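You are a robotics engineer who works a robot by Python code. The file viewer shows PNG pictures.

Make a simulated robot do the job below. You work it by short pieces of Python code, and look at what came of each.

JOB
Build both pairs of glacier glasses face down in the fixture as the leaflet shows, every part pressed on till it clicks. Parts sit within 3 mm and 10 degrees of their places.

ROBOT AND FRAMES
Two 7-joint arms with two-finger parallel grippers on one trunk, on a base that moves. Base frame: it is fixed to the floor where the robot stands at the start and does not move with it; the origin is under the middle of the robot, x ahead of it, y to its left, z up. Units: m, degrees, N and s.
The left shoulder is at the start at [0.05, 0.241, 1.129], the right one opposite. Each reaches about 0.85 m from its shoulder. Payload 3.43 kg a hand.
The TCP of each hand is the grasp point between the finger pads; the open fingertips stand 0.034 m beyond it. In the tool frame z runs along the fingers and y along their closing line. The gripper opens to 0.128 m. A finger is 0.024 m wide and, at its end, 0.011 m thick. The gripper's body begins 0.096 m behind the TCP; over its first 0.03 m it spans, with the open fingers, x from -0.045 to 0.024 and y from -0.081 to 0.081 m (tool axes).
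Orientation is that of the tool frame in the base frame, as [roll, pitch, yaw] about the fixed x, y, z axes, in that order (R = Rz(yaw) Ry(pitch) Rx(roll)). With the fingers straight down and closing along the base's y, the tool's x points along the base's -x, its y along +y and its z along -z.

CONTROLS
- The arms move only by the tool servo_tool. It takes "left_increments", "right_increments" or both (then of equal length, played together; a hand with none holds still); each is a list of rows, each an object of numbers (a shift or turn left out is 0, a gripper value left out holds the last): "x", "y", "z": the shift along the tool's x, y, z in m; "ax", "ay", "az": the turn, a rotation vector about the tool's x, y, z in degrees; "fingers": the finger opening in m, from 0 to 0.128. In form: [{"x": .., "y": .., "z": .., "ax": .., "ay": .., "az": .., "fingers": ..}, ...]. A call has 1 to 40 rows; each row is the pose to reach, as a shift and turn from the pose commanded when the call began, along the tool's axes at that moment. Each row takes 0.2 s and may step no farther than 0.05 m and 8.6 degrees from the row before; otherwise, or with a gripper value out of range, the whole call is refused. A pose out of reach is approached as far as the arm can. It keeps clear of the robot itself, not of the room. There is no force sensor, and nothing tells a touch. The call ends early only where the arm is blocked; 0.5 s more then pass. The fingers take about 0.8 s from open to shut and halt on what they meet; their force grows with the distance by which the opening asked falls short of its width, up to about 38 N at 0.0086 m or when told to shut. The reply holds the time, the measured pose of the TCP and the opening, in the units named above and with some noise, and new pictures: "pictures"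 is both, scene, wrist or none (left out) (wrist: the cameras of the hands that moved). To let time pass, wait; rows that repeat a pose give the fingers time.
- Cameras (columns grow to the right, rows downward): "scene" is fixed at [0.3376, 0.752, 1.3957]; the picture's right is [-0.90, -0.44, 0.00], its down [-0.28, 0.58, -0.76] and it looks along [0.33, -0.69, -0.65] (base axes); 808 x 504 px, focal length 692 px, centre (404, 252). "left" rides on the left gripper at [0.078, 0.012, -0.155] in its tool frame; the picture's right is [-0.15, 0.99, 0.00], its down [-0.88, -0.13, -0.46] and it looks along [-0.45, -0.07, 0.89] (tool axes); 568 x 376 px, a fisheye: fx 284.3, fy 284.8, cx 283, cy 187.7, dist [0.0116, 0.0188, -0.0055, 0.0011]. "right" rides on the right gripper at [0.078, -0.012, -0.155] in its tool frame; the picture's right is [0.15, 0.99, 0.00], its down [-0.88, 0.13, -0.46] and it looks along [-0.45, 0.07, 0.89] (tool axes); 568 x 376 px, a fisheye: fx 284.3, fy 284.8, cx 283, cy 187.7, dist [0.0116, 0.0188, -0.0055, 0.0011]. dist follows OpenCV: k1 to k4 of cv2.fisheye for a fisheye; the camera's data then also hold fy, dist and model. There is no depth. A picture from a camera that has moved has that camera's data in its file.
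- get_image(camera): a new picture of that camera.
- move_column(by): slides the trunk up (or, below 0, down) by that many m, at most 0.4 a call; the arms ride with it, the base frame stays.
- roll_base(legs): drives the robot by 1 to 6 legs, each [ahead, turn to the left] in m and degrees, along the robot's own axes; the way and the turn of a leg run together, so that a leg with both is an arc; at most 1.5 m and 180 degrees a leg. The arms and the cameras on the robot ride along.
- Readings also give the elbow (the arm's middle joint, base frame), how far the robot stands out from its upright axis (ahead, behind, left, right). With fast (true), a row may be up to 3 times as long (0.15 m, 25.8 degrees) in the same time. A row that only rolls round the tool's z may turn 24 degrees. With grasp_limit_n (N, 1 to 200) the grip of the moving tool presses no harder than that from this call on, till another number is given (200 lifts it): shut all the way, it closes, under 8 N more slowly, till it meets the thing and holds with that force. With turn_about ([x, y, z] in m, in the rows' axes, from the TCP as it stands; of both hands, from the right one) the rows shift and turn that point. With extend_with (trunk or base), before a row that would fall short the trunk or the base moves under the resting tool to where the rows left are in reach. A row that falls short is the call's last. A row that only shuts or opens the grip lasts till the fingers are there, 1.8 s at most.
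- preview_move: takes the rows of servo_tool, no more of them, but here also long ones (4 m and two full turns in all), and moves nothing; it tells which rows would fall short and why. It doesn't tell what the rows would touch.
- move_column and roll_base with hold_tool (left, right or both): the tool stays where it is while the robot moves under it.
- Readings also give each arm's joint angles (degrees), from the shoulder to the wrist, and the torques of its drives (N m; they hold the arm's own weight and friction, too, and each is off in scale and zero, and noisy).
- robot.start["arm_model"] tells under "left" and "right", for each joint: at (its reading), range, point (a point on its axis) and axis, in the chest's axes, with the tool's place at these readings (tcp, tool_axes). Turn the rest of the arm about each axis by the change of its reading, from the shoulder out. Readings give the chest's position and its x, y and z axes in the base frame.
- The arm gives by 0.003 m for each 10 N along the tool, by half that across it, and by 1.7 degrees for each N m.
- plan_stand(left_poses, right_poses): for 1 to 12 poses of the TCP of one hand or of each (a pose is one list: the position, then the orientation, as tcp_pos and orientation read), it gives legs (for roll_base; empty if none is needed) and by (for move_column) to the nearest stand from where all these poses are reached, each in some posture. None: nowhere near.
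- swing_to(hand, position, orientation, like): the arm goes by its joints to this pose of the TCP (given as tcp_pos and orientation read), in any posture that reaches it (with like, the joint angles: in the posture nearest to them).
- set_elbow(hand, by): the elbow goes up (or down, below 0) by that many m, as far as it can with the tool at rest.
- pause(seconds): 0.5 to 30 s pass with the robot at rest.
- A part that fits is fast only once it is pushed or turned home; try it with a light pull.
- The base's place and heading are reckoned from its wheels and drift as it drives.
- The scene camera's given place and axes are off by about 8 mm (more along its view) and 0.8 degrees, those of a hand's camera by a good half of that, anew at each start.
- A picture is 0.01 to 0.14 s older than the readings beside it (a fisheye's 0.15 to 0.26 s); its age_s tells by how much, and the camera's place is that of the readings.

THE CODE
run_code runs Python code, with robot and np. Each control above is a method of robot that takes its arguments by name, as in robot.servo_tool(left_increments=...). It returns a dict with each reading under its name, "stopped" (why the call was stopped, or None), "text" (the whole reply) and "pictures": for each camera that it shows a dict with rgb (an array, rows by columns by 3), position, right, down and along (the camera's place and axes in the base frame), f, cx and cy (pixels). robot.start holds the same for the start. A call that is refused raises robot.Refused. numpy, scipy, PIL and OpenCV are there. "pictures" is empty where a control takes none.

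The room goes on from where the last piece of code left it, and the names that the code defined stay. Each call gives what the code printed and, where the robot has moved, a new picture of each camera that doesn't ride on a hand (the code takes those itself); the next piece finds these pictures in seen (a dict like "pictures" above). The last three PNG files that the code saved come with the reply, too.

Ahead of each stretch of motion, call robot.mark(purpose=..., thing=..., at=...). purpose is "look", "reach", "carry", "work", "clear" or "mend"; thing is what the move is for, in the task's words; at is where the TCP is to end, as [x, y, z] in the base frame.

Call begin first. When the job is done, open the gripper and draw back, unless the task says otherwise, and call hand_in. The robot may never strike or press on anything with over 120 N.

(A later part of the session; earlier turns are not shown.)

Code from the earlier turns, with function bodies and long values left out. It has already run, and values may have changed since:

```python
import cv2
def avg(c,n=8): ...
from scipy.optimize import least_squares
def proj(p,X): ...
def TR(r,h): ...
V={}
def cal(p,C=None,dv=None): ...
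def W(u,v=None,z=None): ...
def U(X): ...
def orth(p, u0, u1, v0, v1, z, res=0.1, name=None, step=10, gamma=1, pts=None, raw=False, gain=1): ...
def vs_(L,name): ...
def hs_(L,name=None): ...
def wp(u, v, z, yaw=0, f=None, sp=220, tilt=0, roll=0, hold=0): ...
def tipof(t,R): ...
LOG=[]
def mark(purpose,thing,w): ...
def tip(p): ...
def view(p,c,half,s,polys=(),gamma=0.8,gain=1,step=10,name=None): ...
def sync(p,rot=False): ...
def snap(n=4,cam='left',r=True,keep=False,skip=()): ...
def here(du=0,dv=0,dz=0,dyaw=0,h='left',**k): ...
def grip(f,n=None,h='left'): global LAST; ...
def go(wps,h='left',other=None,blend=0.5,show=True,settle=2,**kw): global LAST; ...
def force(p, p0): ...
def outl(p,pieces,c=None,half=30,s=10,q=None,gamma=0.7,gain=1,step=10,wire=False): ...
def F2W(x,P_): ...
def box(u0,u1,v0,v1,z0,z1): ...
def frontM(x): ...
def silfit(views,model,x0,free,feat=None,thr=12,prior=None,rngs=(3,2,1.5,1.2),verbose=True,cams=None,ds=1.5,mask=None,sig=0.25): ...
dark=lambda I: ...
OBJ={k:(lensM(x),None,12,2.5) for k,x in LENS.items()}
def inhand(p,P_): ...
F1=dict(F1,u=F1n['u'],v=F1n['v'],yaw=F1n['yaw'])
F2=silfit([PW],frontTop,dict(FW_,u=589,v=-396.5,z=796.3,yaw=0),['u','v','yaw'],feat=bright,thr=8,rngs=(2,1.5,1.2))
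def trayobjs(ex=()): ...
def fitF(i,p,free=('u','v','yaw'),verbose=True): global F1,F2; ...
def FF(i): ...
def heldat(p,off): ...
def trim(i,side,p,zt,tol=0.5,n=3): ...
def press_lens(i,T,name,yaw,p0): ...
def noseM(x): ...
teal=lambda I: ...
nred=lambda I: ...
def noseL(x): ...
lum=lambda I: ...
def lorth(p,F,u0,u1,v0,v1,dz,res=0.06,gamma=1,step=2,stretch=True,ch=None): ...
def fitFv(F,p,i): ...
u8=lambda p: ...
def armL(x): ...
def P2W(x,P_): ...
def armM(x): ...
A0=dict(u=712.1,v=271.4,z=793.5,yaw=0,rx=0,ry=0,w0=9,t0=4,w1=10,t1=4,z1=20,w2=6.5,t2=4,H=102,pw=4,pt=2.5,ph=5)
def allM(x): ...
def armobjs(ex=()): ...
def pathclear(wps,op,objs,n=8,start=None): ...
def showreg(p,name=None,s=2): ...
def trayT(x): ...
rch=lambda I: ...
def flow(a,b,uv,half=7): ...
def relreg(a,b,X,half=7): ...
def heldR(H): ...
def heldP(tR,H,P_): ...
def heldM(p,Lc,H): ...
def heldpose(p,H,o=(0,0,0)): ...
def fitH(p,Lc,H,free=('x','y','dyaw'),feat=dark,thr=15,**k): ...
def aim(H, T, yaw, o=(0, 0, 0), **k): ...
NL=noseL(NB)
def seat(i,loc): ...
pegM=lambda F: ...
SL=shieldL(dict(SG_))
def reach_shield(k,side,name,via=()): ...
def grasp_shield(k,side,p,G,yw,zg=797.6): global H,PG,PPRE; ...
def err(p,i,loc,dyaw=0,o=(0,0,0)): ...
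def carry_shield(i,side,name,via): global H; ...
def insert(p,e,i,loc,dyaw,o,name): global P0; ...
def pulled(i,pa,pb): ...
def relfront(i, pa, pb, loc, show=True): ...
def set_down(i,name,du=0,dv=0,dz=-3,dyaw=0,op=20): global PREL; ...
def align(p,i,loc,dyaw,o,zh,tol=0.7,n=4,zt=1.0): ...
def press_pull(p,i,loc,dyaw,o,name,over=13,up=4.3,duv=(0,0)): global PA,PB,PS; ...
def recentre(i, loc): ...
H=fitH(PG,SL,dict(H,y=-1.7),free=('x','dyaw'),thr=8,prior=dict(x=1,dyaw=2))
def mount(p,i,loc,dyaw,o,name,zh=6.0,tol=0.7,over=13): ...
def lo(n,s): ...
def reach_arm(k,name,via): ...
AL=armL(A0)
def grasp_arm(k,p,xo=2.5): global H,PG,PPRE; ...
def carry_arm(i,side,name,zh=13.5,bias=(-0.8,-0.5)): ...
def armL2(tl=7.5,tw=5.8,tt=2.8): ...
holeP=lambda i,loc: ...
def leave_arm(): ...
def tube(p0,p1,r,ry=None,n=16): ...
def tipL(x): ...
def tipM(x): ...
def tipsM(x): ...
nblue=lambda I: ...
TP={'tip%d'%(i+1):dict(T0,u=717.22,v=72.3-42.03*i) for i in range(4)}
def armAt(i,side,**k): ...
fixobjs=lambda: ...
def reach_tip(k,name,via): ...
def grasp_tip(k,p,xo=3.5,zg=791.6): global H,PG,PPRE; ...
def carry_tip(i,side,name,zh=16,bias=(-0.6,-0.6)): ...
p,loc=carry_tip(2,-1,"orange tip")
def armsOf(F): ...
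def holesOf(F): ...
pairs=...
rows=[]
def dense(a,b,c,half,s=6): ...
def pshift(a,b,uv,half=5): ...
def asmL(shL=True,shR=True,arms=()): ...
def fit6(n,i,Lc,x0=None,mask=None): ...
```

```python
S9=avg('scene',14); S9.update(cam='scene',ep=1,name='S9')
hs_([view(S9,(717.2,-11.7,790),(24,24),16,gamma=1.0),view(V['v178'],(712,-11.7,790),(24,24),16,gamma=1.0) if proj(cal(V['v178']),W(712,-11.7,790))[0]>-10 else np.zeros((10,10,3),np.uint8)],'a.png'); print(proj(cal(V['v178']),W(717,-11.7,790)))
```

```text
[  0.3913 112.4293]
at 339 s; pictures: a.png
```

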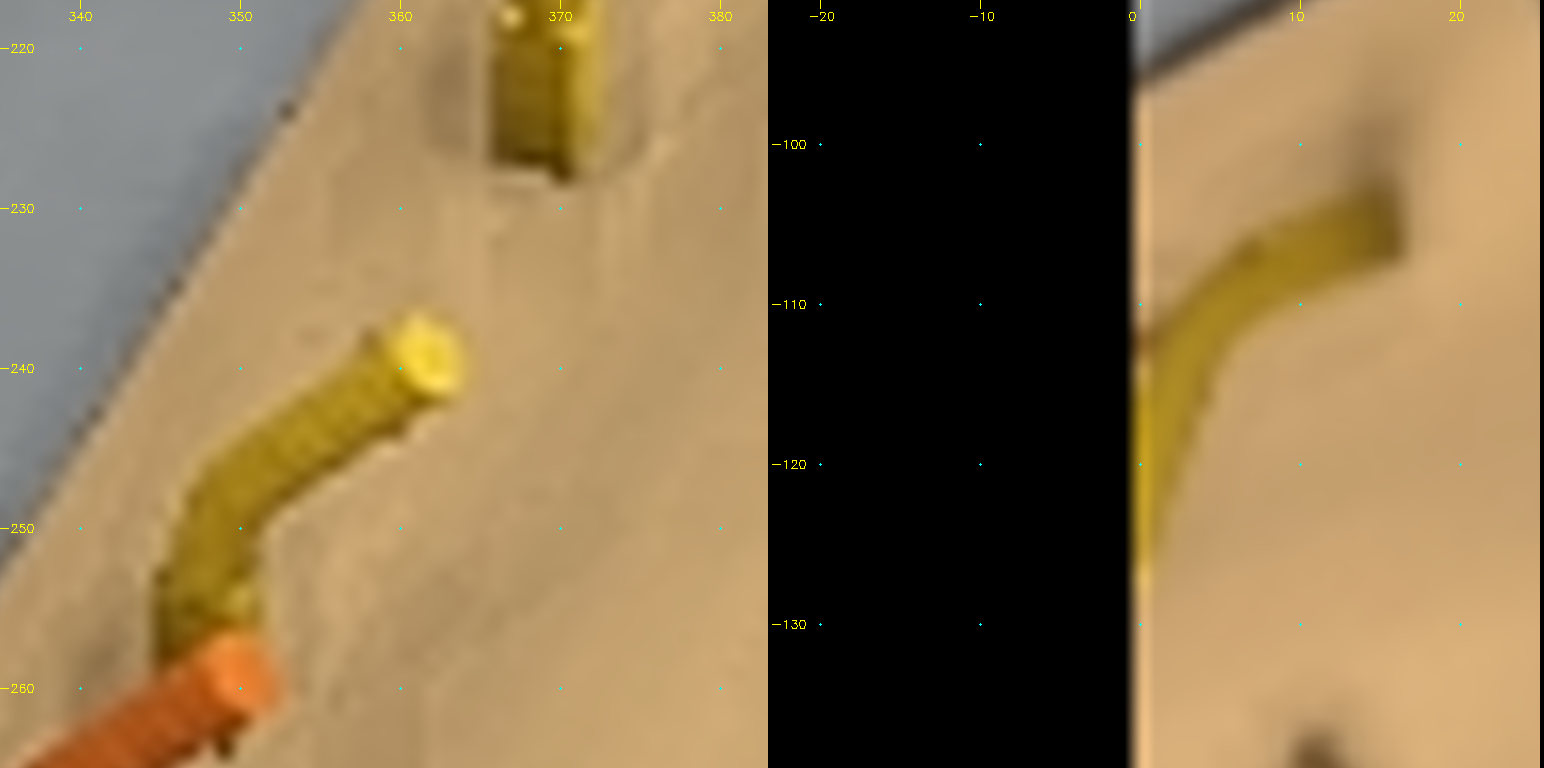

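```python
def flog(t0,t1,ref):
    for r in LOG:
        if t0<=r['t']<=t1 and 'left_joint torques' in r:
            pp=dict(q=r['left_joint angles'],tq=r['left_joint torques']); d=np.array(pp['tq'])-V[ref]['tq']
            print(' t',r['t'],'read',tipof(*TR(r,'left'))[:3].round(1),'w',r['left_gripper_width'],'F',force(pp,V[ref]),'dtq',d.round(2).tolist())
print('aWR'); flog(256,264,'v138'); print('aWL'); flog(278,285,'v148'); print('aRR'); flog(297,304.5,'v158'); print('aRL'); flog(317,325.5,'v169')
hs_([view(V[n],(283,170),(22,55),8,gamma=0.6) for n in('v159','v160','v161','v162')],'a.png')
```

```text
aWR
 t 256.2 read [ 608.8 -462.9  862.1] w 0.003 F [ 0.7  0.  -0.6] dtq [-0.25, 0.37, 0.01, -0.21, -0.03, 0.07, -0.01]
 t 257.1 read [ 607.9 -462.9  861.7] w 0.003 F [-0.1  0.9 -0.6] dtq [-0.51, 0.34, -0.19, -0.08, -0.03, 0.05, 0.0]
 t 258.0 read [ 609.2 -462.8  859.4] w 0.003 F [0. 0. 0.] dtq [0.0, 0.0, 0.0, 0.0, 0.0, 0.0, 0.0]
 t 259.5 read [ 609.3 -462.   852.5] w 0.003 F [ 0.5 -1.7 -5.1] dtq [-2.18, -0.22, -1.06, -0.3, 0.0, 0.08, -0.03]
 t 260.6 read [ 610.2 -462.5  852.2] w 0.003 F [  0.2  -2.4 -26. ] dtq [-12.17, -0.01, -6.94, -1.46, -0.39, 0.93, -0.02]
 t 262.1 read [ 608.7 -462.5  855.5] w 0.003 F [ 2.3 -2.4 -1.6] dtq [-0.04, 0.13, 0.02, -0.47, -0.05, 0.06, -0.03]
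 t 263.3 read [ 609.6 -462.4  851.2] w 0.003 F [ 0.4 -1.7 -3.5] dtq [-1.27, -0.42, -0.9, -0.17, 0.03, -0.11, -0.07]
 t 263.9 read [ 610.2 -463.1  850.1] w 0.0202 F [-2.2  3.6  1. ] dtq [-0.64, 0.49, 0.09, 0.32, -0.03, 0.12, -0.03]
aWL
 t 278.6 read [ 609.9 -331.1  859.9] w 0.003 F [0. 0. 0.] dtq [0.0, 0.0, 0.0, 0.0, 0.0, 0.0, 0.0]
 t 280.0 read [ 608.1 -330.5  853.3] w 0.003 F [ 2.9 -4.4 -8. ] dtq [-2.24, -0.66, -1.6, -0.88, -0.2, 0.13, -0.06]
 t 281.1 read [ 608.7 -330.8  852.7] w 0.003 F [  1.8  -5.4 -26.1] dtq [-10.26, -0.88, -6.95, -1.47, -0.56, 1.05, -0.04]
 t 282.6 read [ 606.4 -331.4  855.5] w 0.003 F [ 0.7 -0.1 -1.5] dtq [-0.71, 0.27, -0.05, -0.24, 0.0, 0.01, -0.08]
 t 283.6 read [ 610.6 -328.9  853.7] w 0.003 F [ 2.5  0.  -6. ] dtq [-2.39, 1.0, -1.17, -0.93, -0.44, 0.08, -0.1]
 t 284.5 read [ 610.7 -329.2  850.9] w 0.0203 F [ 1.8 -2.7 -2.9] dtq [-0.78, -0.35, 0.01, -0.44, -0.01, -0.06, -0.06]
aRR
 t 297.0 read [ 607.5 -286.5  859.1] w 0.0029 F [-0.8  2.   1.4] dtq [0.15, 0.55, 0.09, 0.14, -0.03, -0.03, 0.01]
 t 297.9 read [ 606.6 -285.4  860.4] w 0.0029 F [0. 0. 0.] dtq [0.0, 0.0, 0.0, 0.0, 0.0, 0.0, 0.0]
 t 299.4 read [ 607.1 -286.3  853.9] w 0.0029 F [-0.6 -0.3 -4. ] dtq [-1.9, -0.15, -1.03, 0.0, -0.17, 0.29, -0.02]
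 t 300.5 read [ 607.3 -286.7  853.6] w 0.0029 F [  0.7  -2.2 -26.2] dtq [-10.16, -0.28, -7.67, -1.24, -0.85, 1.11, 0.04]
 t 302.2 read [ 609.8 -285.1  856.3] w 0.0029 F [-2.8  2.5  2.9] dtq [0.31, 0.2, 0.23, 0.7, -0.11, 0.01, 0.02]
 t 303.2 read [ 607.2 -285.   853.1] w 0.0029 F [-0.8 -0.1 -3.2] dtq [-1.27, -0.25, -1.25, 0.06, -0.01, 0.04, 0.02]
 t 304.0 read [ 606.9 -285.7  851.4] w 0.0171 F [-2.7  3.7  1.8] dtq [-0.55, 0.76, 0.0, 0.56, -0.11, 0.12, 0.01]
aRL
 t 317.1 read [ 608.4 -154.3  858.8] w 0.003 F [ 2.2 -0.5 -0.5] dtq [0.37, 0.07, 0.25, -0.51, 0.07, 0.0, 0.01]
 t 318.0 read [ 608.7 -153.7  860.7] w 0.003 F [0. 0. 0.] dtq [0.0, 0.0, 0.0, 0.0, 0.0, 0.0, 0.0]
 t 319.5 read [ 608.7 -153.8  853.3] w 0.003 F [-1.5  1.7 -1.6] dtq [-1.24, 0.48, -0.72, 0.17, 0.29, 0.13, 0.01]
 t 320.8 read [ 609.7 -153.5  853.8] w 0.003 F [  3.   -3.7 -32.2] dtq [-10.56, -1.55, -7.93, -1.37, -0.48, 1.34, 0.0]
 t 322.3 read [ 609.6 -154.   855.2] w 0.003 F [0.5 0.3 1.7] dtq [0.63, 0.22, 0.53, -0.1, 0.06, 0.43, 0.01]
 t 323.6 read [ 607.9 -153.3  854.2] w 0.003 F [-0.8  0.8 -1.6] dtq [-0.81, 0.18, -0.65, 0.07, -0.08, -0.04, 0.03]
 t 324.3 read [ 607.9 -151.9  853. ] w 0.003 F [-1.7  3.1 -3.3] dtq [-2.15, 0.97, -1.32, 0.02, 0.01, 0.13, -0.01]
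 t 325.0 read [ 607.6 -152.   851.4] w 0.0183 F [-2.3  3.4  1.2] dtq [-0.89, 1.1, 0.0, 0.28, -0.05, 0.11, -0.01]
at 339 s; pictures: a.png
```

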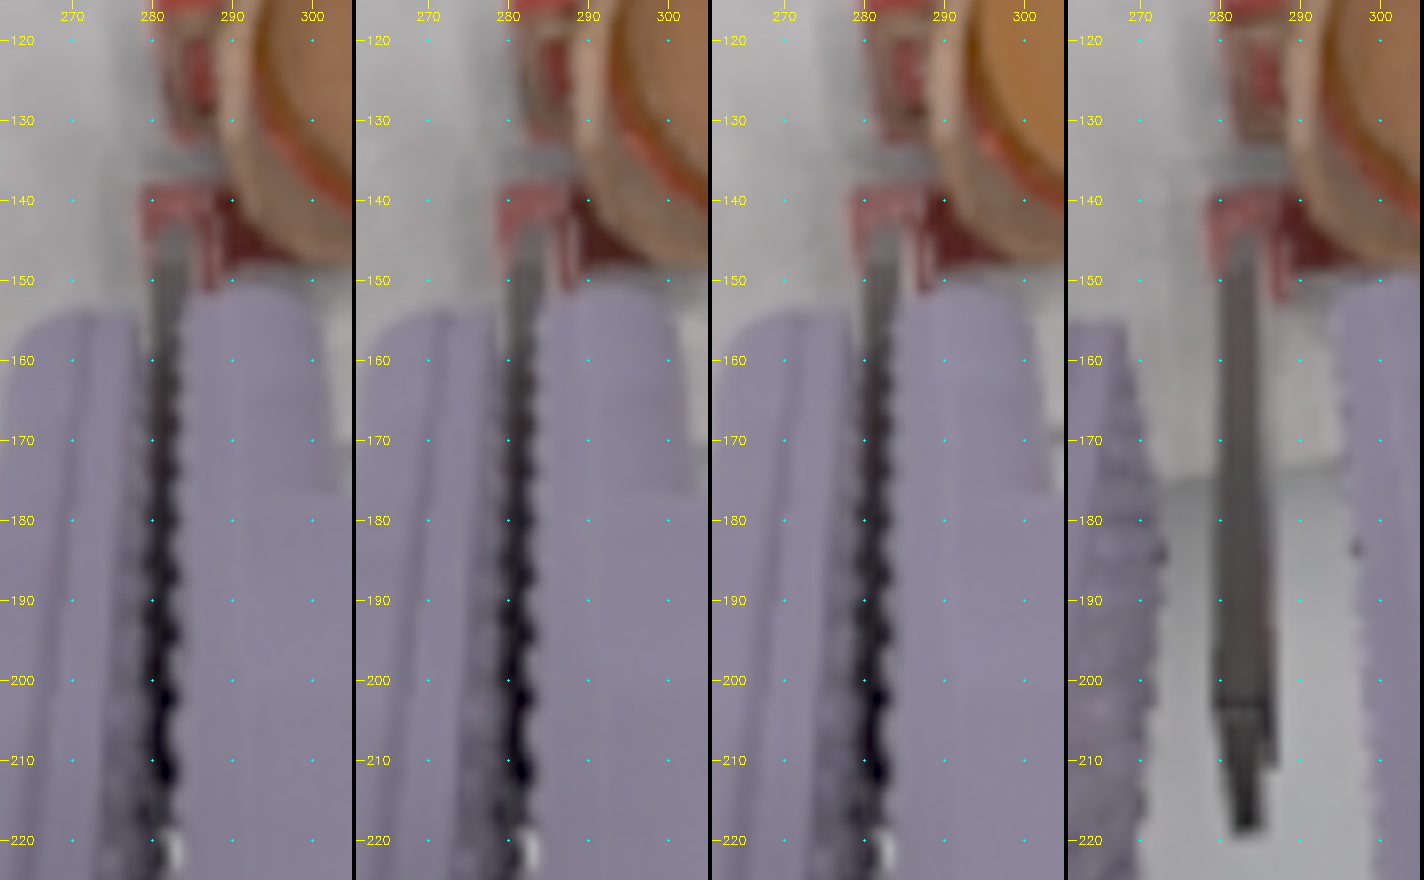

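```python
x=TP['tip3']; T=np.array([x['u'],x['v'],785.5]); sync(p)
mark("mend","orange tip: back on its peg, to free the hand for two loose arms",aim(H,T,0))
go([here(dz=18,sp=70),wp(660,-150,945,-180),aim(H,T+[0,-10,75],0),aim(H,T+[0,0,52],0,sp=120),aim(H,T+[0.5,0,16],0,sp=60)],settle=2)
p=snap(5); print((heldpose(p,H)-np.r_[T,0,0,0]).round(2))
pegT=[W(box(x['u']-1.7,x['u']+1.7,x['v']-1,x['v']+1,785.5,795.5))]
hs_([outl(p,pegT,c=(283,150),half=(20,25),s=14,gamma=0.7),view(p,(283,150),(20,25),14,gamma=0.7)],'b.png');
```

```text
t 343.4 rows 21 cmd [ 715.1  -11.8  808.  -180. ] read [ 712.7  -11.6  810.6 -179.7] w 0.0062 q [75, 77, -81, 94, 86, -85, -137] chest 1.1262
v179 lm 9 edge 295 med 0.17 tip [ 714.85  -13.11  808.64 -179.95    0.08   -0.09] minus cmd [-0.22 -1.35  0.69  0.05]
[ 0.27 -1.36 16.69  0.06 -0.09 -0.16]
at 343 s; pictures: scene, b.png
```

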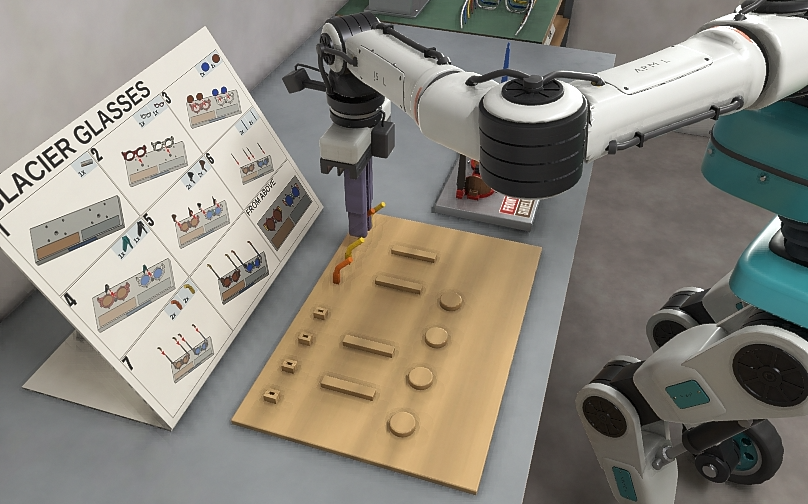

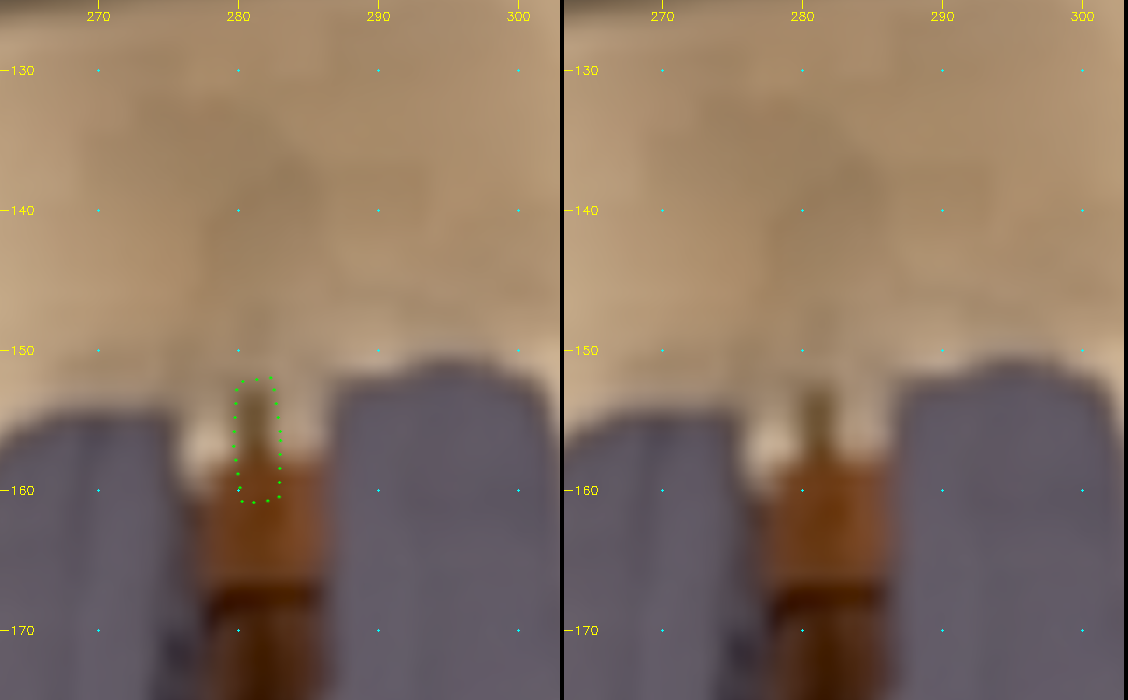

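```python
errT=lambda p:heldpose(p,H)-np.r_[T,0,0,0]
e=errT(p)
for it in range(4):
    g=0.85 if it==0 else 0.55
    go([here(du=-g*e[0],dv=-g*e[1],dz=min(11.3-e[2],-0.3),sp=14 if it==0 else 8)],blend=0.15,settle=2,show=False)
    p=snap(4); e=errT(p); print(e.round(2))
    if np.abs(e[:2]).max()<0.6: break
P0=p
go([here(du=-0.5*e[0],dv=-0.5*e[1],dz=4.5-e[2],sp=12)],blend=0.1,settle=2,show=False)
p=snap(4); e=errT(p); print(e.round(2),force(p,P0))
hs_([outl(p,pegT,c=(283,150),half=(20,25),s=14,gamma=0.7),view(p,(283,150),(20,25),14,gamma=0.7)],'b.png');
```

```text
v180 lm 8 edge 301 med 0.19 tip [ 715.46  -12.08  803.4  -179.98    0.04   -0.11] minus cmd [ 0.62 -1.47  0.84  0.02]
[ 0.89 -0.33 11.44  0.02 -0.11 -0.2 ]
v181 lm 9 edge 296 med 0.17 tip [ 715.16  -10.94  802.38 -179.95    0.06   -0.1 ] minus cmd [ 0.81 -0.51  0.13  0.05]
[ 0.58  0.82 10.43  0.05 -0.1  -0.18]
v182 lm 9 edge 298 med 0.17 tip [ 715.06  -10.93  802.38 -179.94    0.06   -0.09] minus cmd [ 1.03 -0.06  0.42  0.06]
[ 0.49  0.82 10.43  0.06 -0.09 -0.18]
v183 lm 9 edge 300 med 0.19 tip [ 714.27  -11.48  801.51 -179.96   -0.01   -0.13] minus cmd [ 0.51 -0.16 -0.15  0.04]
[-0.3   0.27  9.56  0.04 -0.13 -0.25]
v184 lm 9 edge 307 med 0.18 tip [ 714.5   -11.45  796.58 -179.93    0.09   -0.09] minus cmd [ 0.59  0.01 -0.02  0.07]
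[-0.08  0.3   4.62  0.07 -0.09 -0.15] [-0.4 -0.6 -0.3]
at 348 s; pictures: scene, b.png
```

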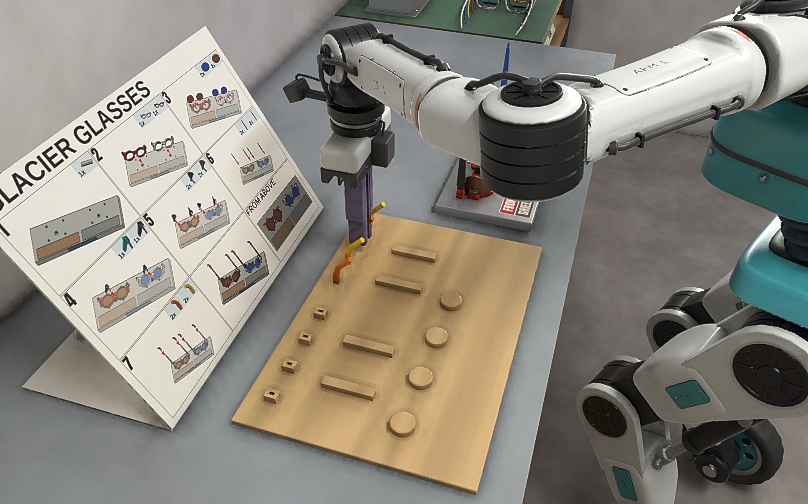

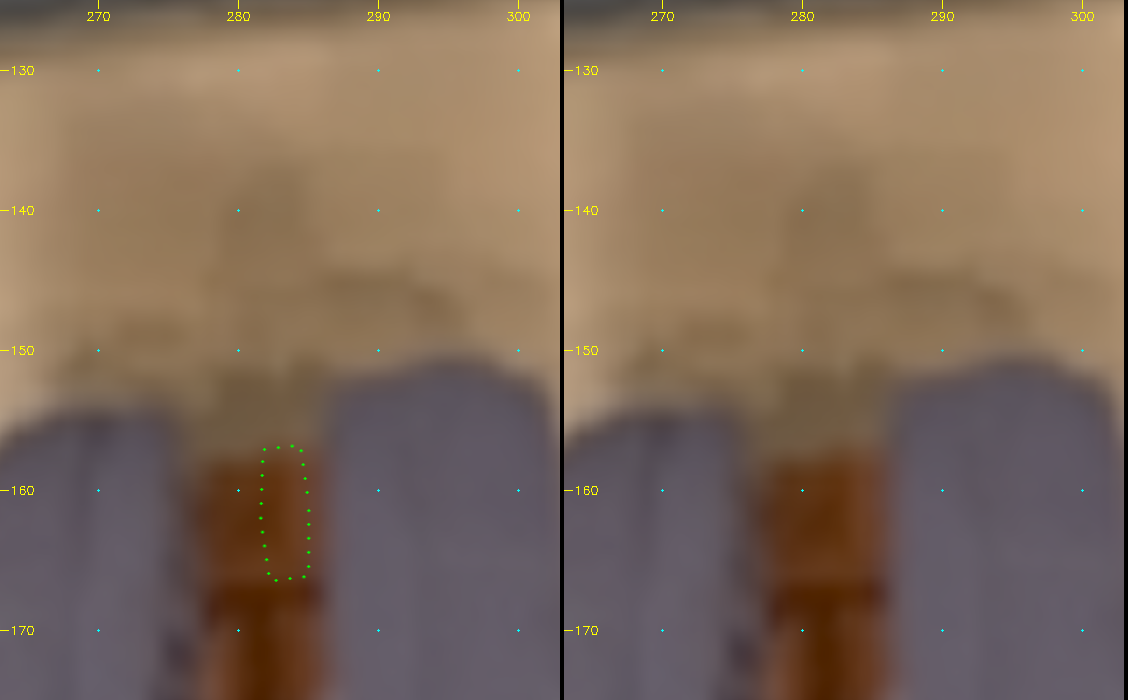

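```python
go([here(dz=-4.2,sp=12)],blend=0.1,settle=1,show=False)
grip(18,200); p=snap(3)
xs=silfit([p],tipM,dict(TP['tip3'],rx=0,ry=0),['u','v','yaw','rx','ry'],feat=nblue,thr=15,rngs=(2,1.5,1.2),ds=1); a=outl(p,tipM(TP['tip3']),half=(25,45),s=7)
OBJ['tip3']=(tipM(TP['tip3']),nblue,15,2.0); sync(p)
F1.update(u=588.82,v=-219.03,yaw=-0.6); b=armAt(1,-1)
path=[here(dz=52,sp=110),wp(690,-110,868,-180),wp(660,b['v']+12,858,-180),wp(650,b['v'],854,-180,sp=120),wp(b['u']+21,b['v'],851.5,-180,sp=60)]
print(pathclear([here()]+path,18,{**fixobjs(),**trayobjs()},n=20))
mark("mend","black arm: loose in its hinge",wp(b['u']-1,b['v'],851.5,-180))
go(path,settle=2)
p=snap(5); fitF(1,p); b=armAt(1,-1,rx=-1,ry=2); xa=silfit([p],armM,b,['rx','ry'],feat=dark,thr=12,rngs=(5,3,2,1.2),ds=1)
hs_([a,showreg(p)],'a.png'); hs_([outl(p,armM(xa),half=(30,70),s=6,gamma=0.7),outl(p,frontM(F1),half=(110,70),s=6)],'b.png');
```

```text
t 350.0 w 0.0183 
v185 lm 9 edge 276 med 0.21 tip [ 714.37  -11.43  791.74 -179.95    0.18   -0.07] minus cmd [ 0.46  0.02 -0.66  0.05]
u=717.01(0.16) v=-11.95(0.09) yaw=1.47(0.55) rx=-0.74(0.30) ry=0.78(0.43) n [148] med 0.15
{'tip2': 11.2, 'tip4': 11.8, 'tip3': 5.4, 'A1-1': 8.2}
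t 353.3 rows 16 cmd [ 628.1 -285.2  851.5 -180. ] read [ 626.2 -285.3  851.5 -179.9] w 0.0183 q [83, 41, -82, 100, 85, -94, -96] chest 1.1302
v186 lm 24 edge 189 med 0.15 tip [ 628.09 -286.01  850.16 -179.86    0.06   -0.13] minus cmd [-0.04 -0.78 -1.34  0.14]
u=588.41(0.07) v=-218.85(0.14) yaw=-0.79(0.09) n [115] med 0.21
rx=-1.92(0.03) ry=1.54(0.10) n [138] med 0.29
tray 75 mean -0.01 med|.| 0.08; tip2 22 mean 0.11 med|.| 0.26; tip4 49 mean 0.16 med|.| 0.26; tip3 45 mean 0.16 med|.| 0.23;
at 353 s; pictures: scene, a.png, b.png
```

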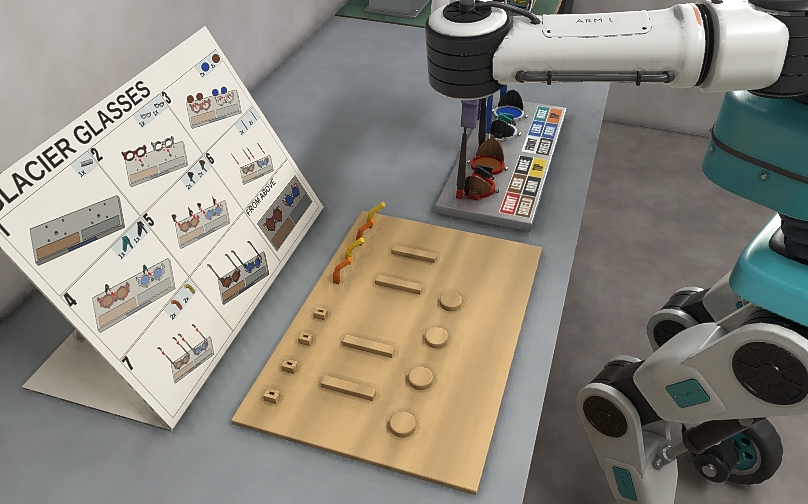

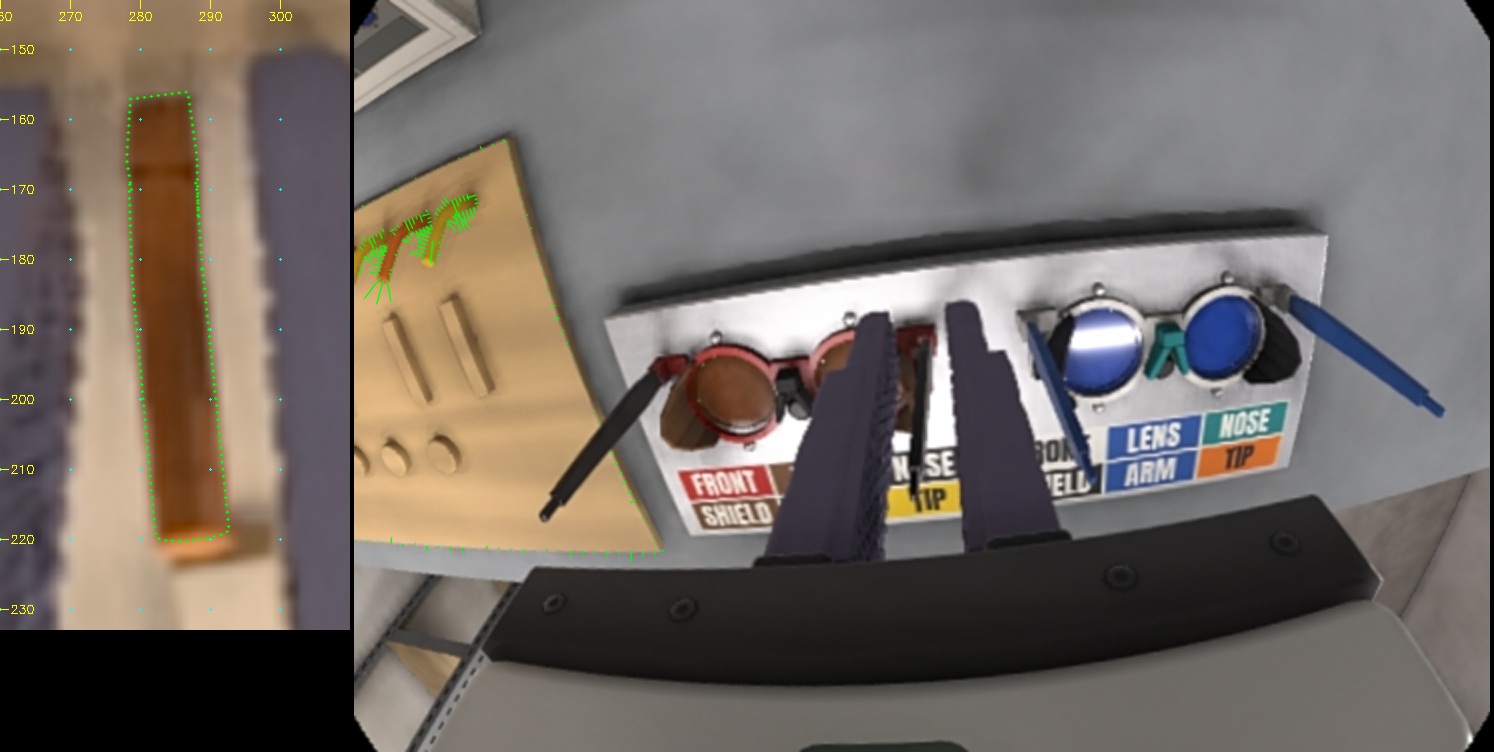

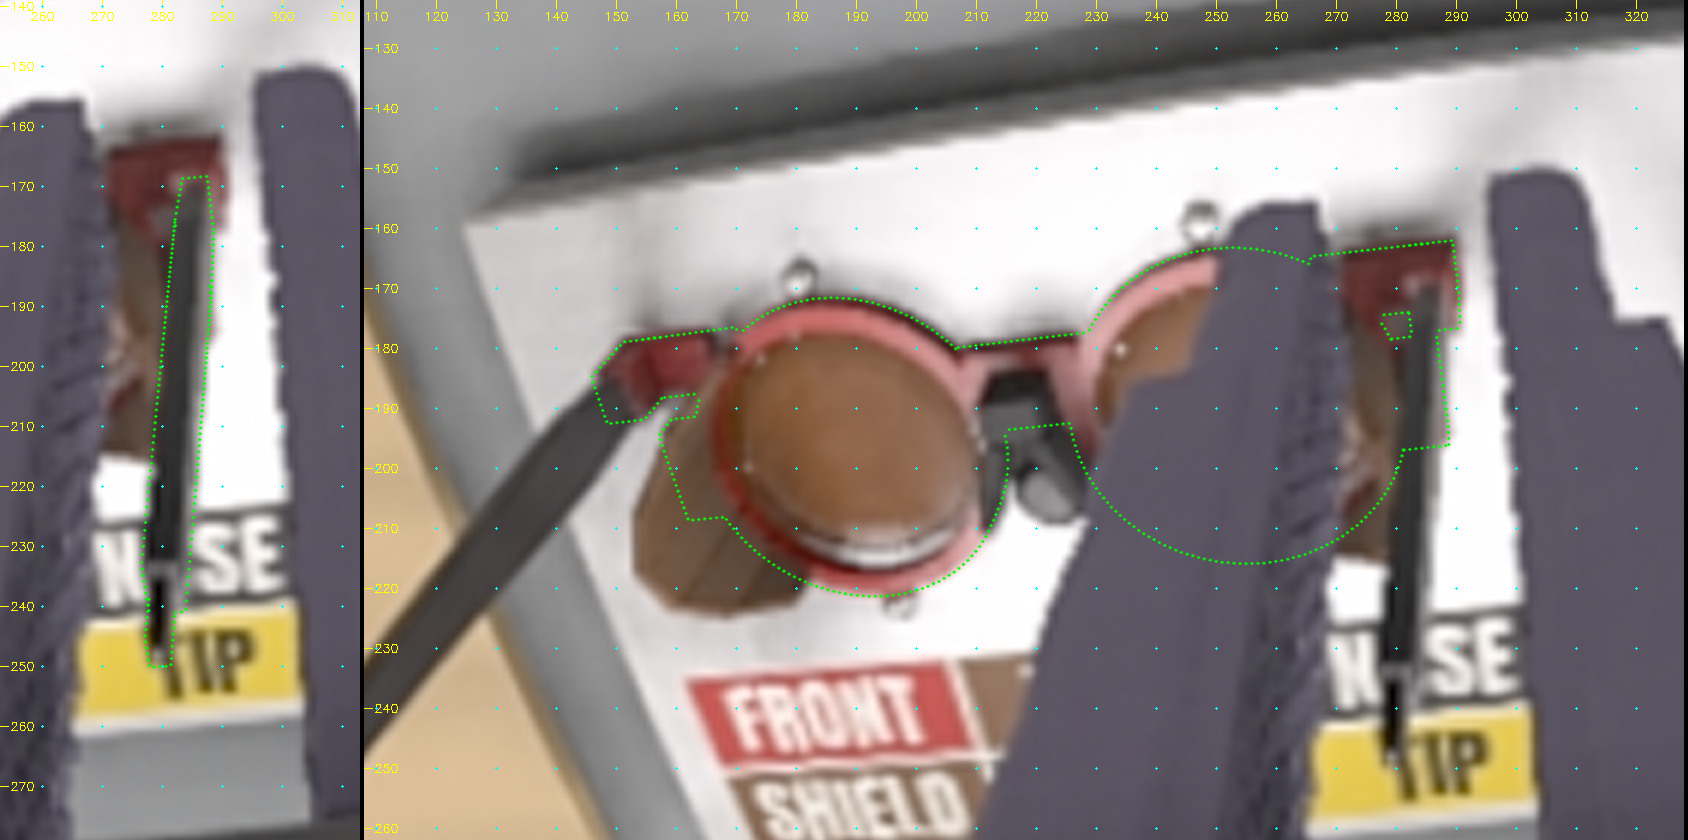

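```python
F1.update(u=588.7,v=-219.0,yaw=-0.65); F2.update(u=589.25,v=-396.9,yaw=0.3)
PA_=p; res={}
for i,s,vs_l,ft in((1,-1,['v186','v174'],dark),(1,1,['v186','v174','v178'],dark),(2,1,['v186','v174','v178','v152'],lum),(2,-1,['v186','v178','v152','v162'],lum)):
    x0=armAt(i,s,rx=-1.9 if (i,s)==(1,-1) else 0,ry=2 if (i,s)==(1,-1) else 0); print(i,s,round(x0['u'],2),round(x0['v'],2),end=' -> ')
    res[i,s]=silfit([V[n] for n in vs_l],armM,x0,['u','v','z','rx','ry'],feat=ft,thr=12,rngs=(3,2,1.2),ds=1,prior=dict(u=1,v=1))
hs_([outl(V['v186'],armM(res[1,-1]),half=(20,55),s=8,gamma=0.7),outl(V['v174'],armM(res[1,-1]),half=(45,55),s=8,gamma=0.7),outl(S9,armM(res[1,-1]),half=(20,44),s=10)],'a.png');
```

```text
1 -1 606.95 -285.21 -> u=606.87(0.12) v=-285.40(0.11) z=811.69(0.14) rx=-2.00(0.08) ry=2.11(0.09) n [135, 191] med 0.13
1 1 608.45 -153.22 -> u=608.91(0.10) v=-154.17(0.10) z=810.34(0.14) rx=-0.74(0.07) ry=-0.34(0.08) n [196, 141, 134] med 0.15
2 1 607.9 -330.8 -> u=608.14(0.08) v=-331.20(0.07) z=810.74(0.13) rx=-0.33(0.05) ry=0.05(0.06) n [62, 182, 95, 137] med 0.22
2 -1 608.6 -462.8 -> u=608.61(0.05) v=-462.77(0.08) z=811.09(0.10) rx=-0.14(0.07) ry=0.10(0.04) n [207, 36, 192, 186] med 0.10
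at 353 s; pictures: a.png
```

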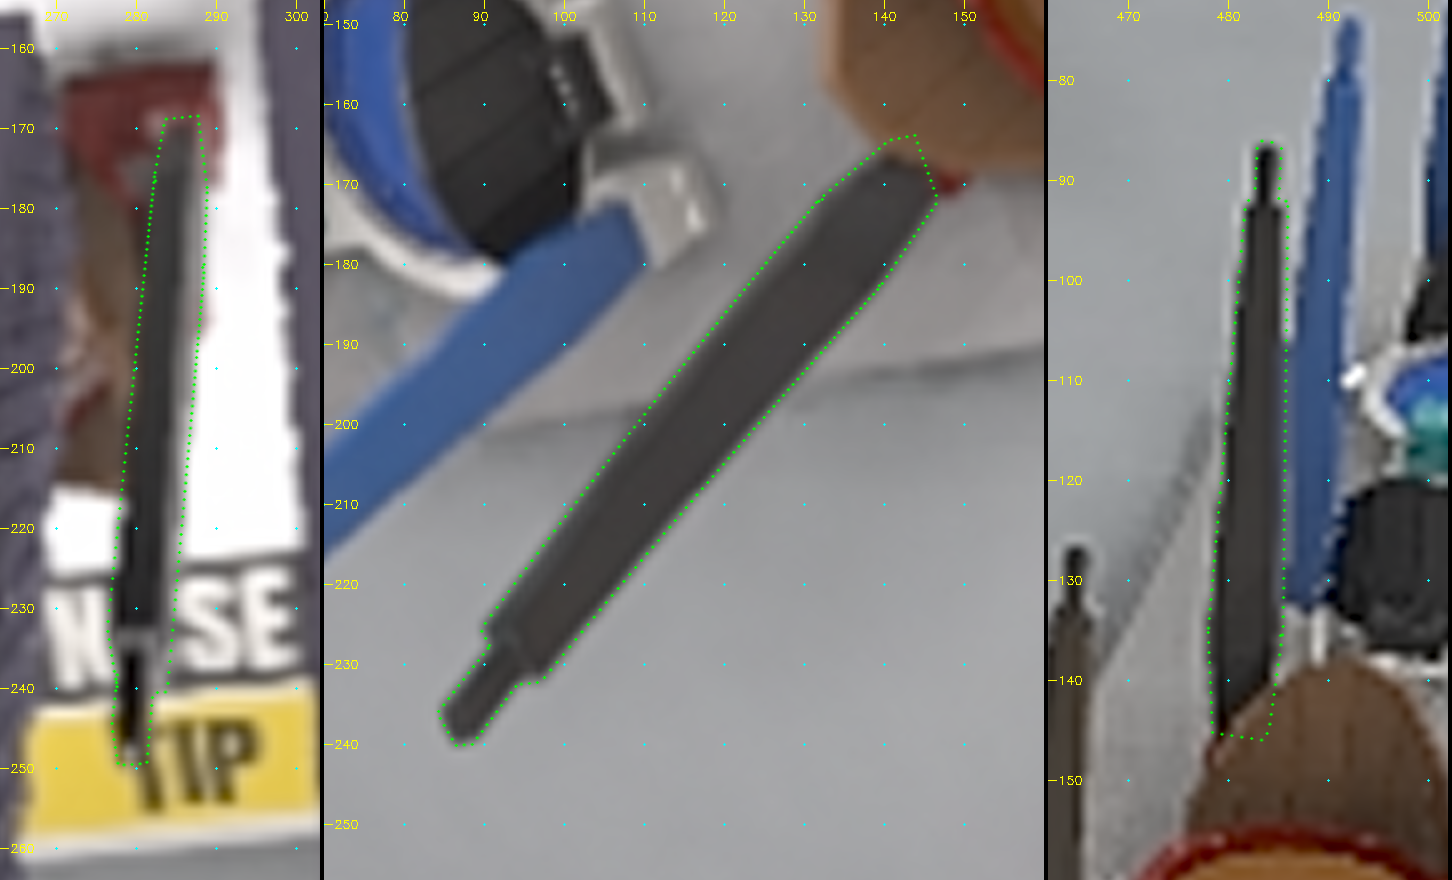

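```python
p=PA_; sync(p)
go([wp(605.5,-285.4,851.8,-180,sp=28,f=13)],blend=0.2,settle=2,show=False)
p=snap(4); print(inhand(p,W(606.87,-285.4,811.7)).round(2))
o=inhand(p,W(606.87,-285.3,811.7))
if abs(o[1])>0.8:
    go([here(dv=-0.55*o[1],sp=8)],blend=0.1,settle=2,show=False); p=snap(4); print(inhand(p,W(606.87,-285.3,811.7)).round(2))
P0=p
r=grip(0,30); PG=snap(5); fitF(1,PG); print(force(PG,P0))
b=armAt(1,-1,rx=0,ry=2); b['z']=811.7
S9=avg('scene',8); S9.update(cam='scene',ep=1,name='S9')
hs_([outl(p,armM(res[1,-1]),c=(283,180),half=(20,50),s=8,gamma=0.7),outl(PG,armM(b),c=(283,180),half=(20,50),s=8,gamma=0.7),view(PG,(283,180),(20,50),8,gamma=0.7),outl(S9,armM(b),half=(20,40),s=10)],'a.png');
```

```text
v187 lm 29 edge 173 med 0.14 tip [ 605.08 -284.5   853.02 -179.85    0.09   -0.14] minus cmd [-0.42  0.9   1.22  0.15]
[ 1.85  0.8  41.32]
t 356.2 w 0.0031 
v188 lm 32 edge 174 med 0.17 tip [ 605.03 -284.3   853.96 -179.83    0.09   -0.13] minus cmd [-0.47  1.1   2.16  0.17]
u=588.31(0.06) v=-217.83(0.11) yaw=-0.74(0.08) n [140] med 0.18
[-0.4 -0.6  0.6]
at 356 s; pictures: scene, a.png
```

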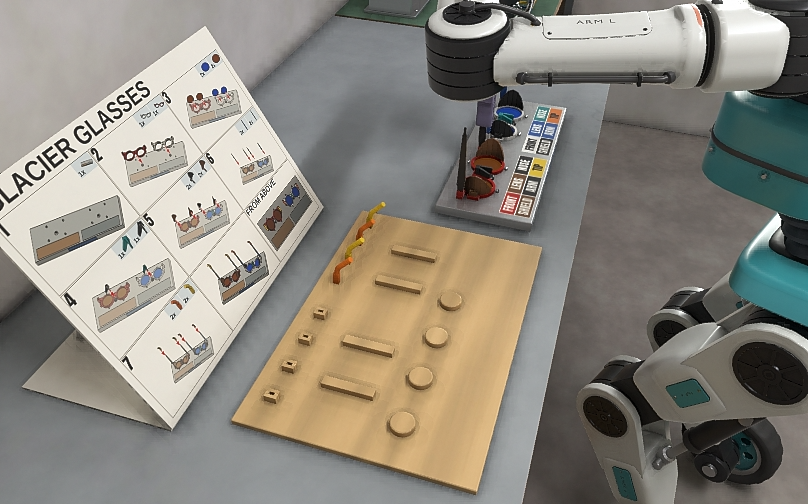

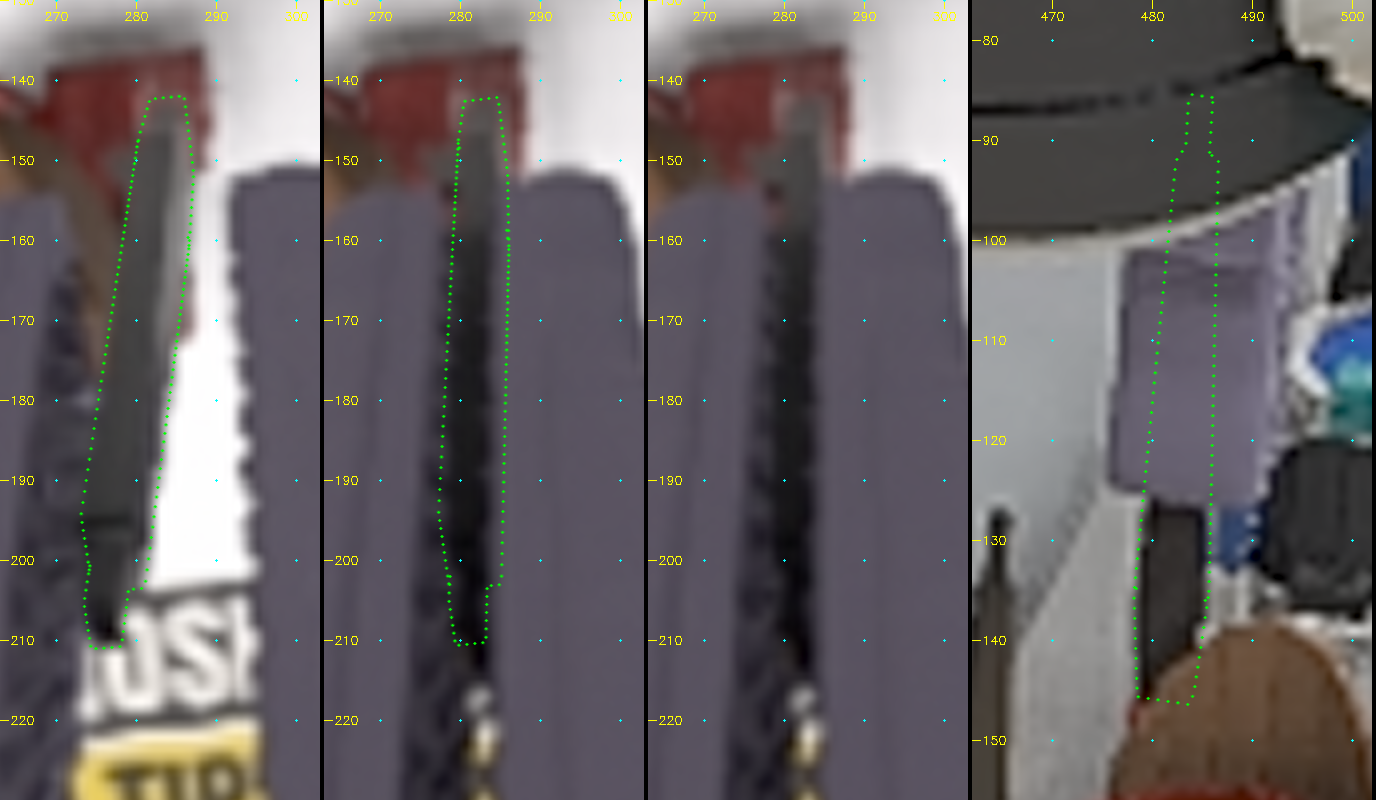

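```python
hs_([view(p,(281,205),(12,22),22,gamma=0.45,step=5),view(PG,(281,205),(12,22),22,gamma=0.45,step=5),view(V['v161'],(281,205),(12,22),22,gamma=0.45,step=5)],'a.png')
for ry in(0,1,2):
    bb=dict(b,ry=ry); print(ry,'shoulder edge',proj(cal(PG),P2W(bb,[2.94,0,A0['H']])).round(1),'peg top',proj(cal(PG),P2W(bb,[1.7,0,A0['H']+10])).round(1),proj(cal(PG),P2W(bb,[-1.7,0,A0['H']+10])).round(1))
xs=silfit([S9],armM,b,['ry'],feat=dark,thr=10,rngs=(1.5,1.2),ds=0.7,mask=lambda p_,xy:(xy[:,1]>127)&(xy[:,1]<139)&((xy[:,0]<482)|(xy[:,1]>134)))
```

```text
0 shoulder edge [281.4 199.2] peg top [281.4 210.9] [282.2 216.4]
1 shoulder edge [281.  196.5] peg top [281.  207.8] [281.8 213.5]
2 shoulder edge [280.5 193.7] peg top [280.5 204.7] [281.3 210.5]
ry=2.01(0.45) n [27] med 0.12
at 356 s; pictures: a.png
```

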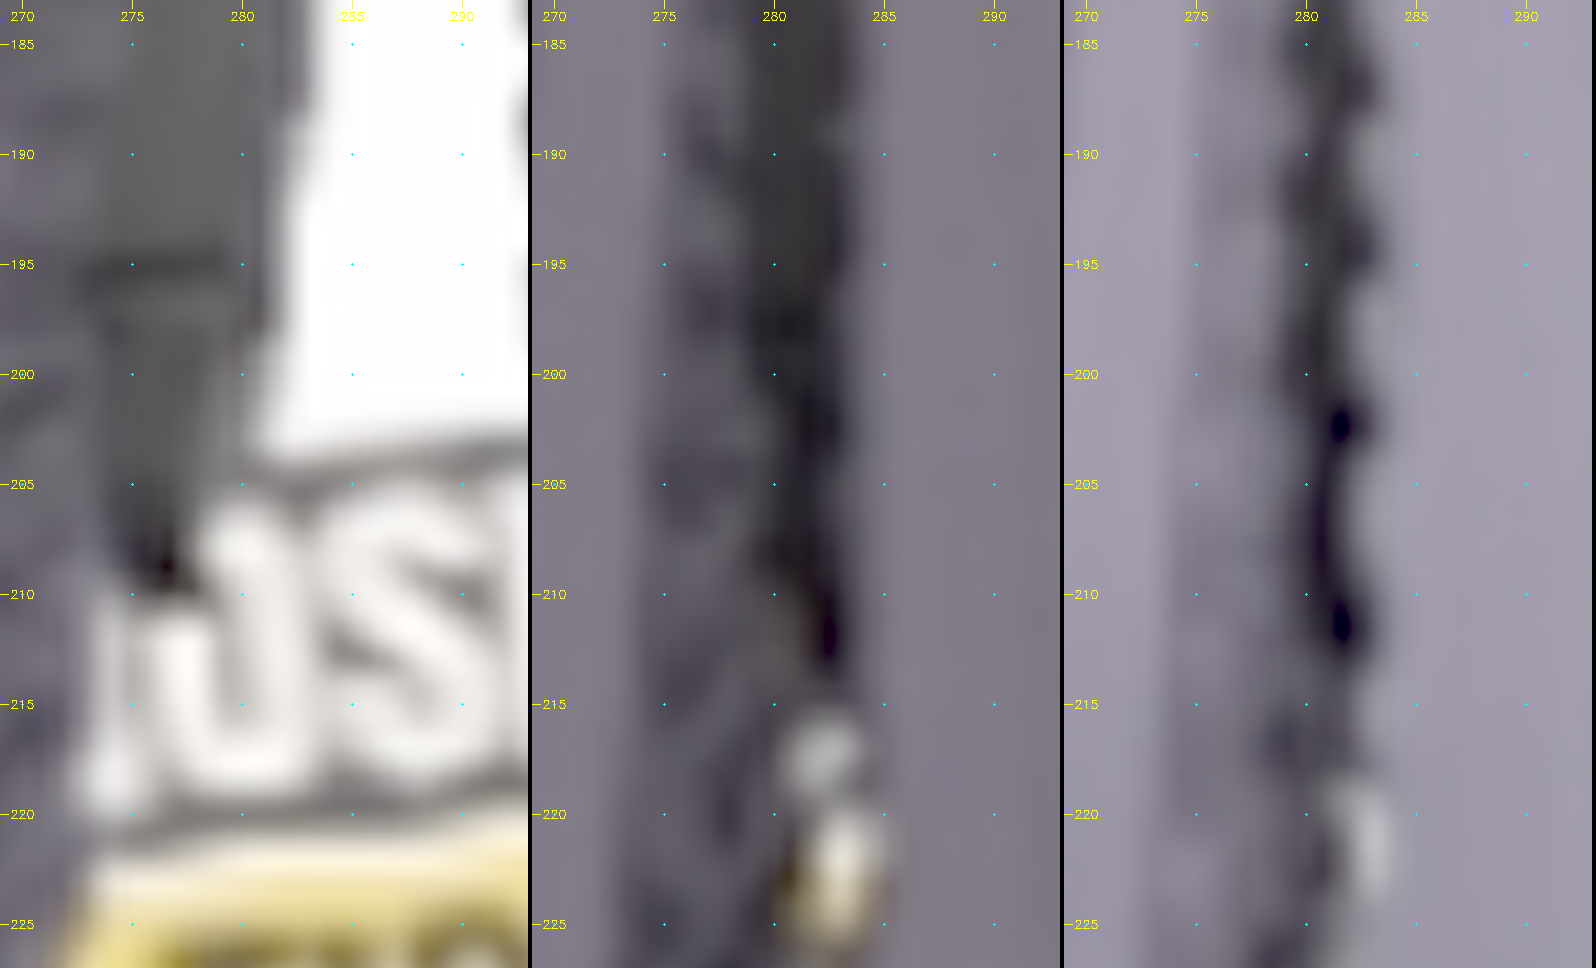

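```python
loc=[19.0,-66.0,14.1]; b=armAt(1,-1); o=inhand(PG,W(b['u'],b['v'],811.7)); print(o.round(2))
H=dict(x=o[0],y=0.0,z=o[2],dyaw=180.0,rx=0.0,ry=-0.6); print(heldpose(PG,H).round(2))
go([here(dz=3.2,sp=10)],blend=0.1,settle=2,show=False)
p=snap(5); fitF(1,p); print(err(p,1,loc).round(2),force(p,P0))
vs_([view(q_,(225,160),(100,45),6,gamma=0.8) for q_ in(PG,p)],'a.png')
```

```text
[ 1.49 -0.31 42.26]
[ 606.46 -284.39  811.7     0.17   -0.13    0.69]
v189 lm 32 edge 176 med 0.14 tip [ 604.87 -283.32  857.14 -179.85    0.12   -0.18] minus cmd [-0.63  2.08  2.14  0.15]
u=588.21(0.06) v=-217.13(0.11) yaw=-0.63(0.08) n [139] med 0.17
[-0.21 -0.11  4.48  0.77 -0.18  0.72] [ 0.9 -0.9 -0.6]
at 357 s; pictures: scene, a.png
```

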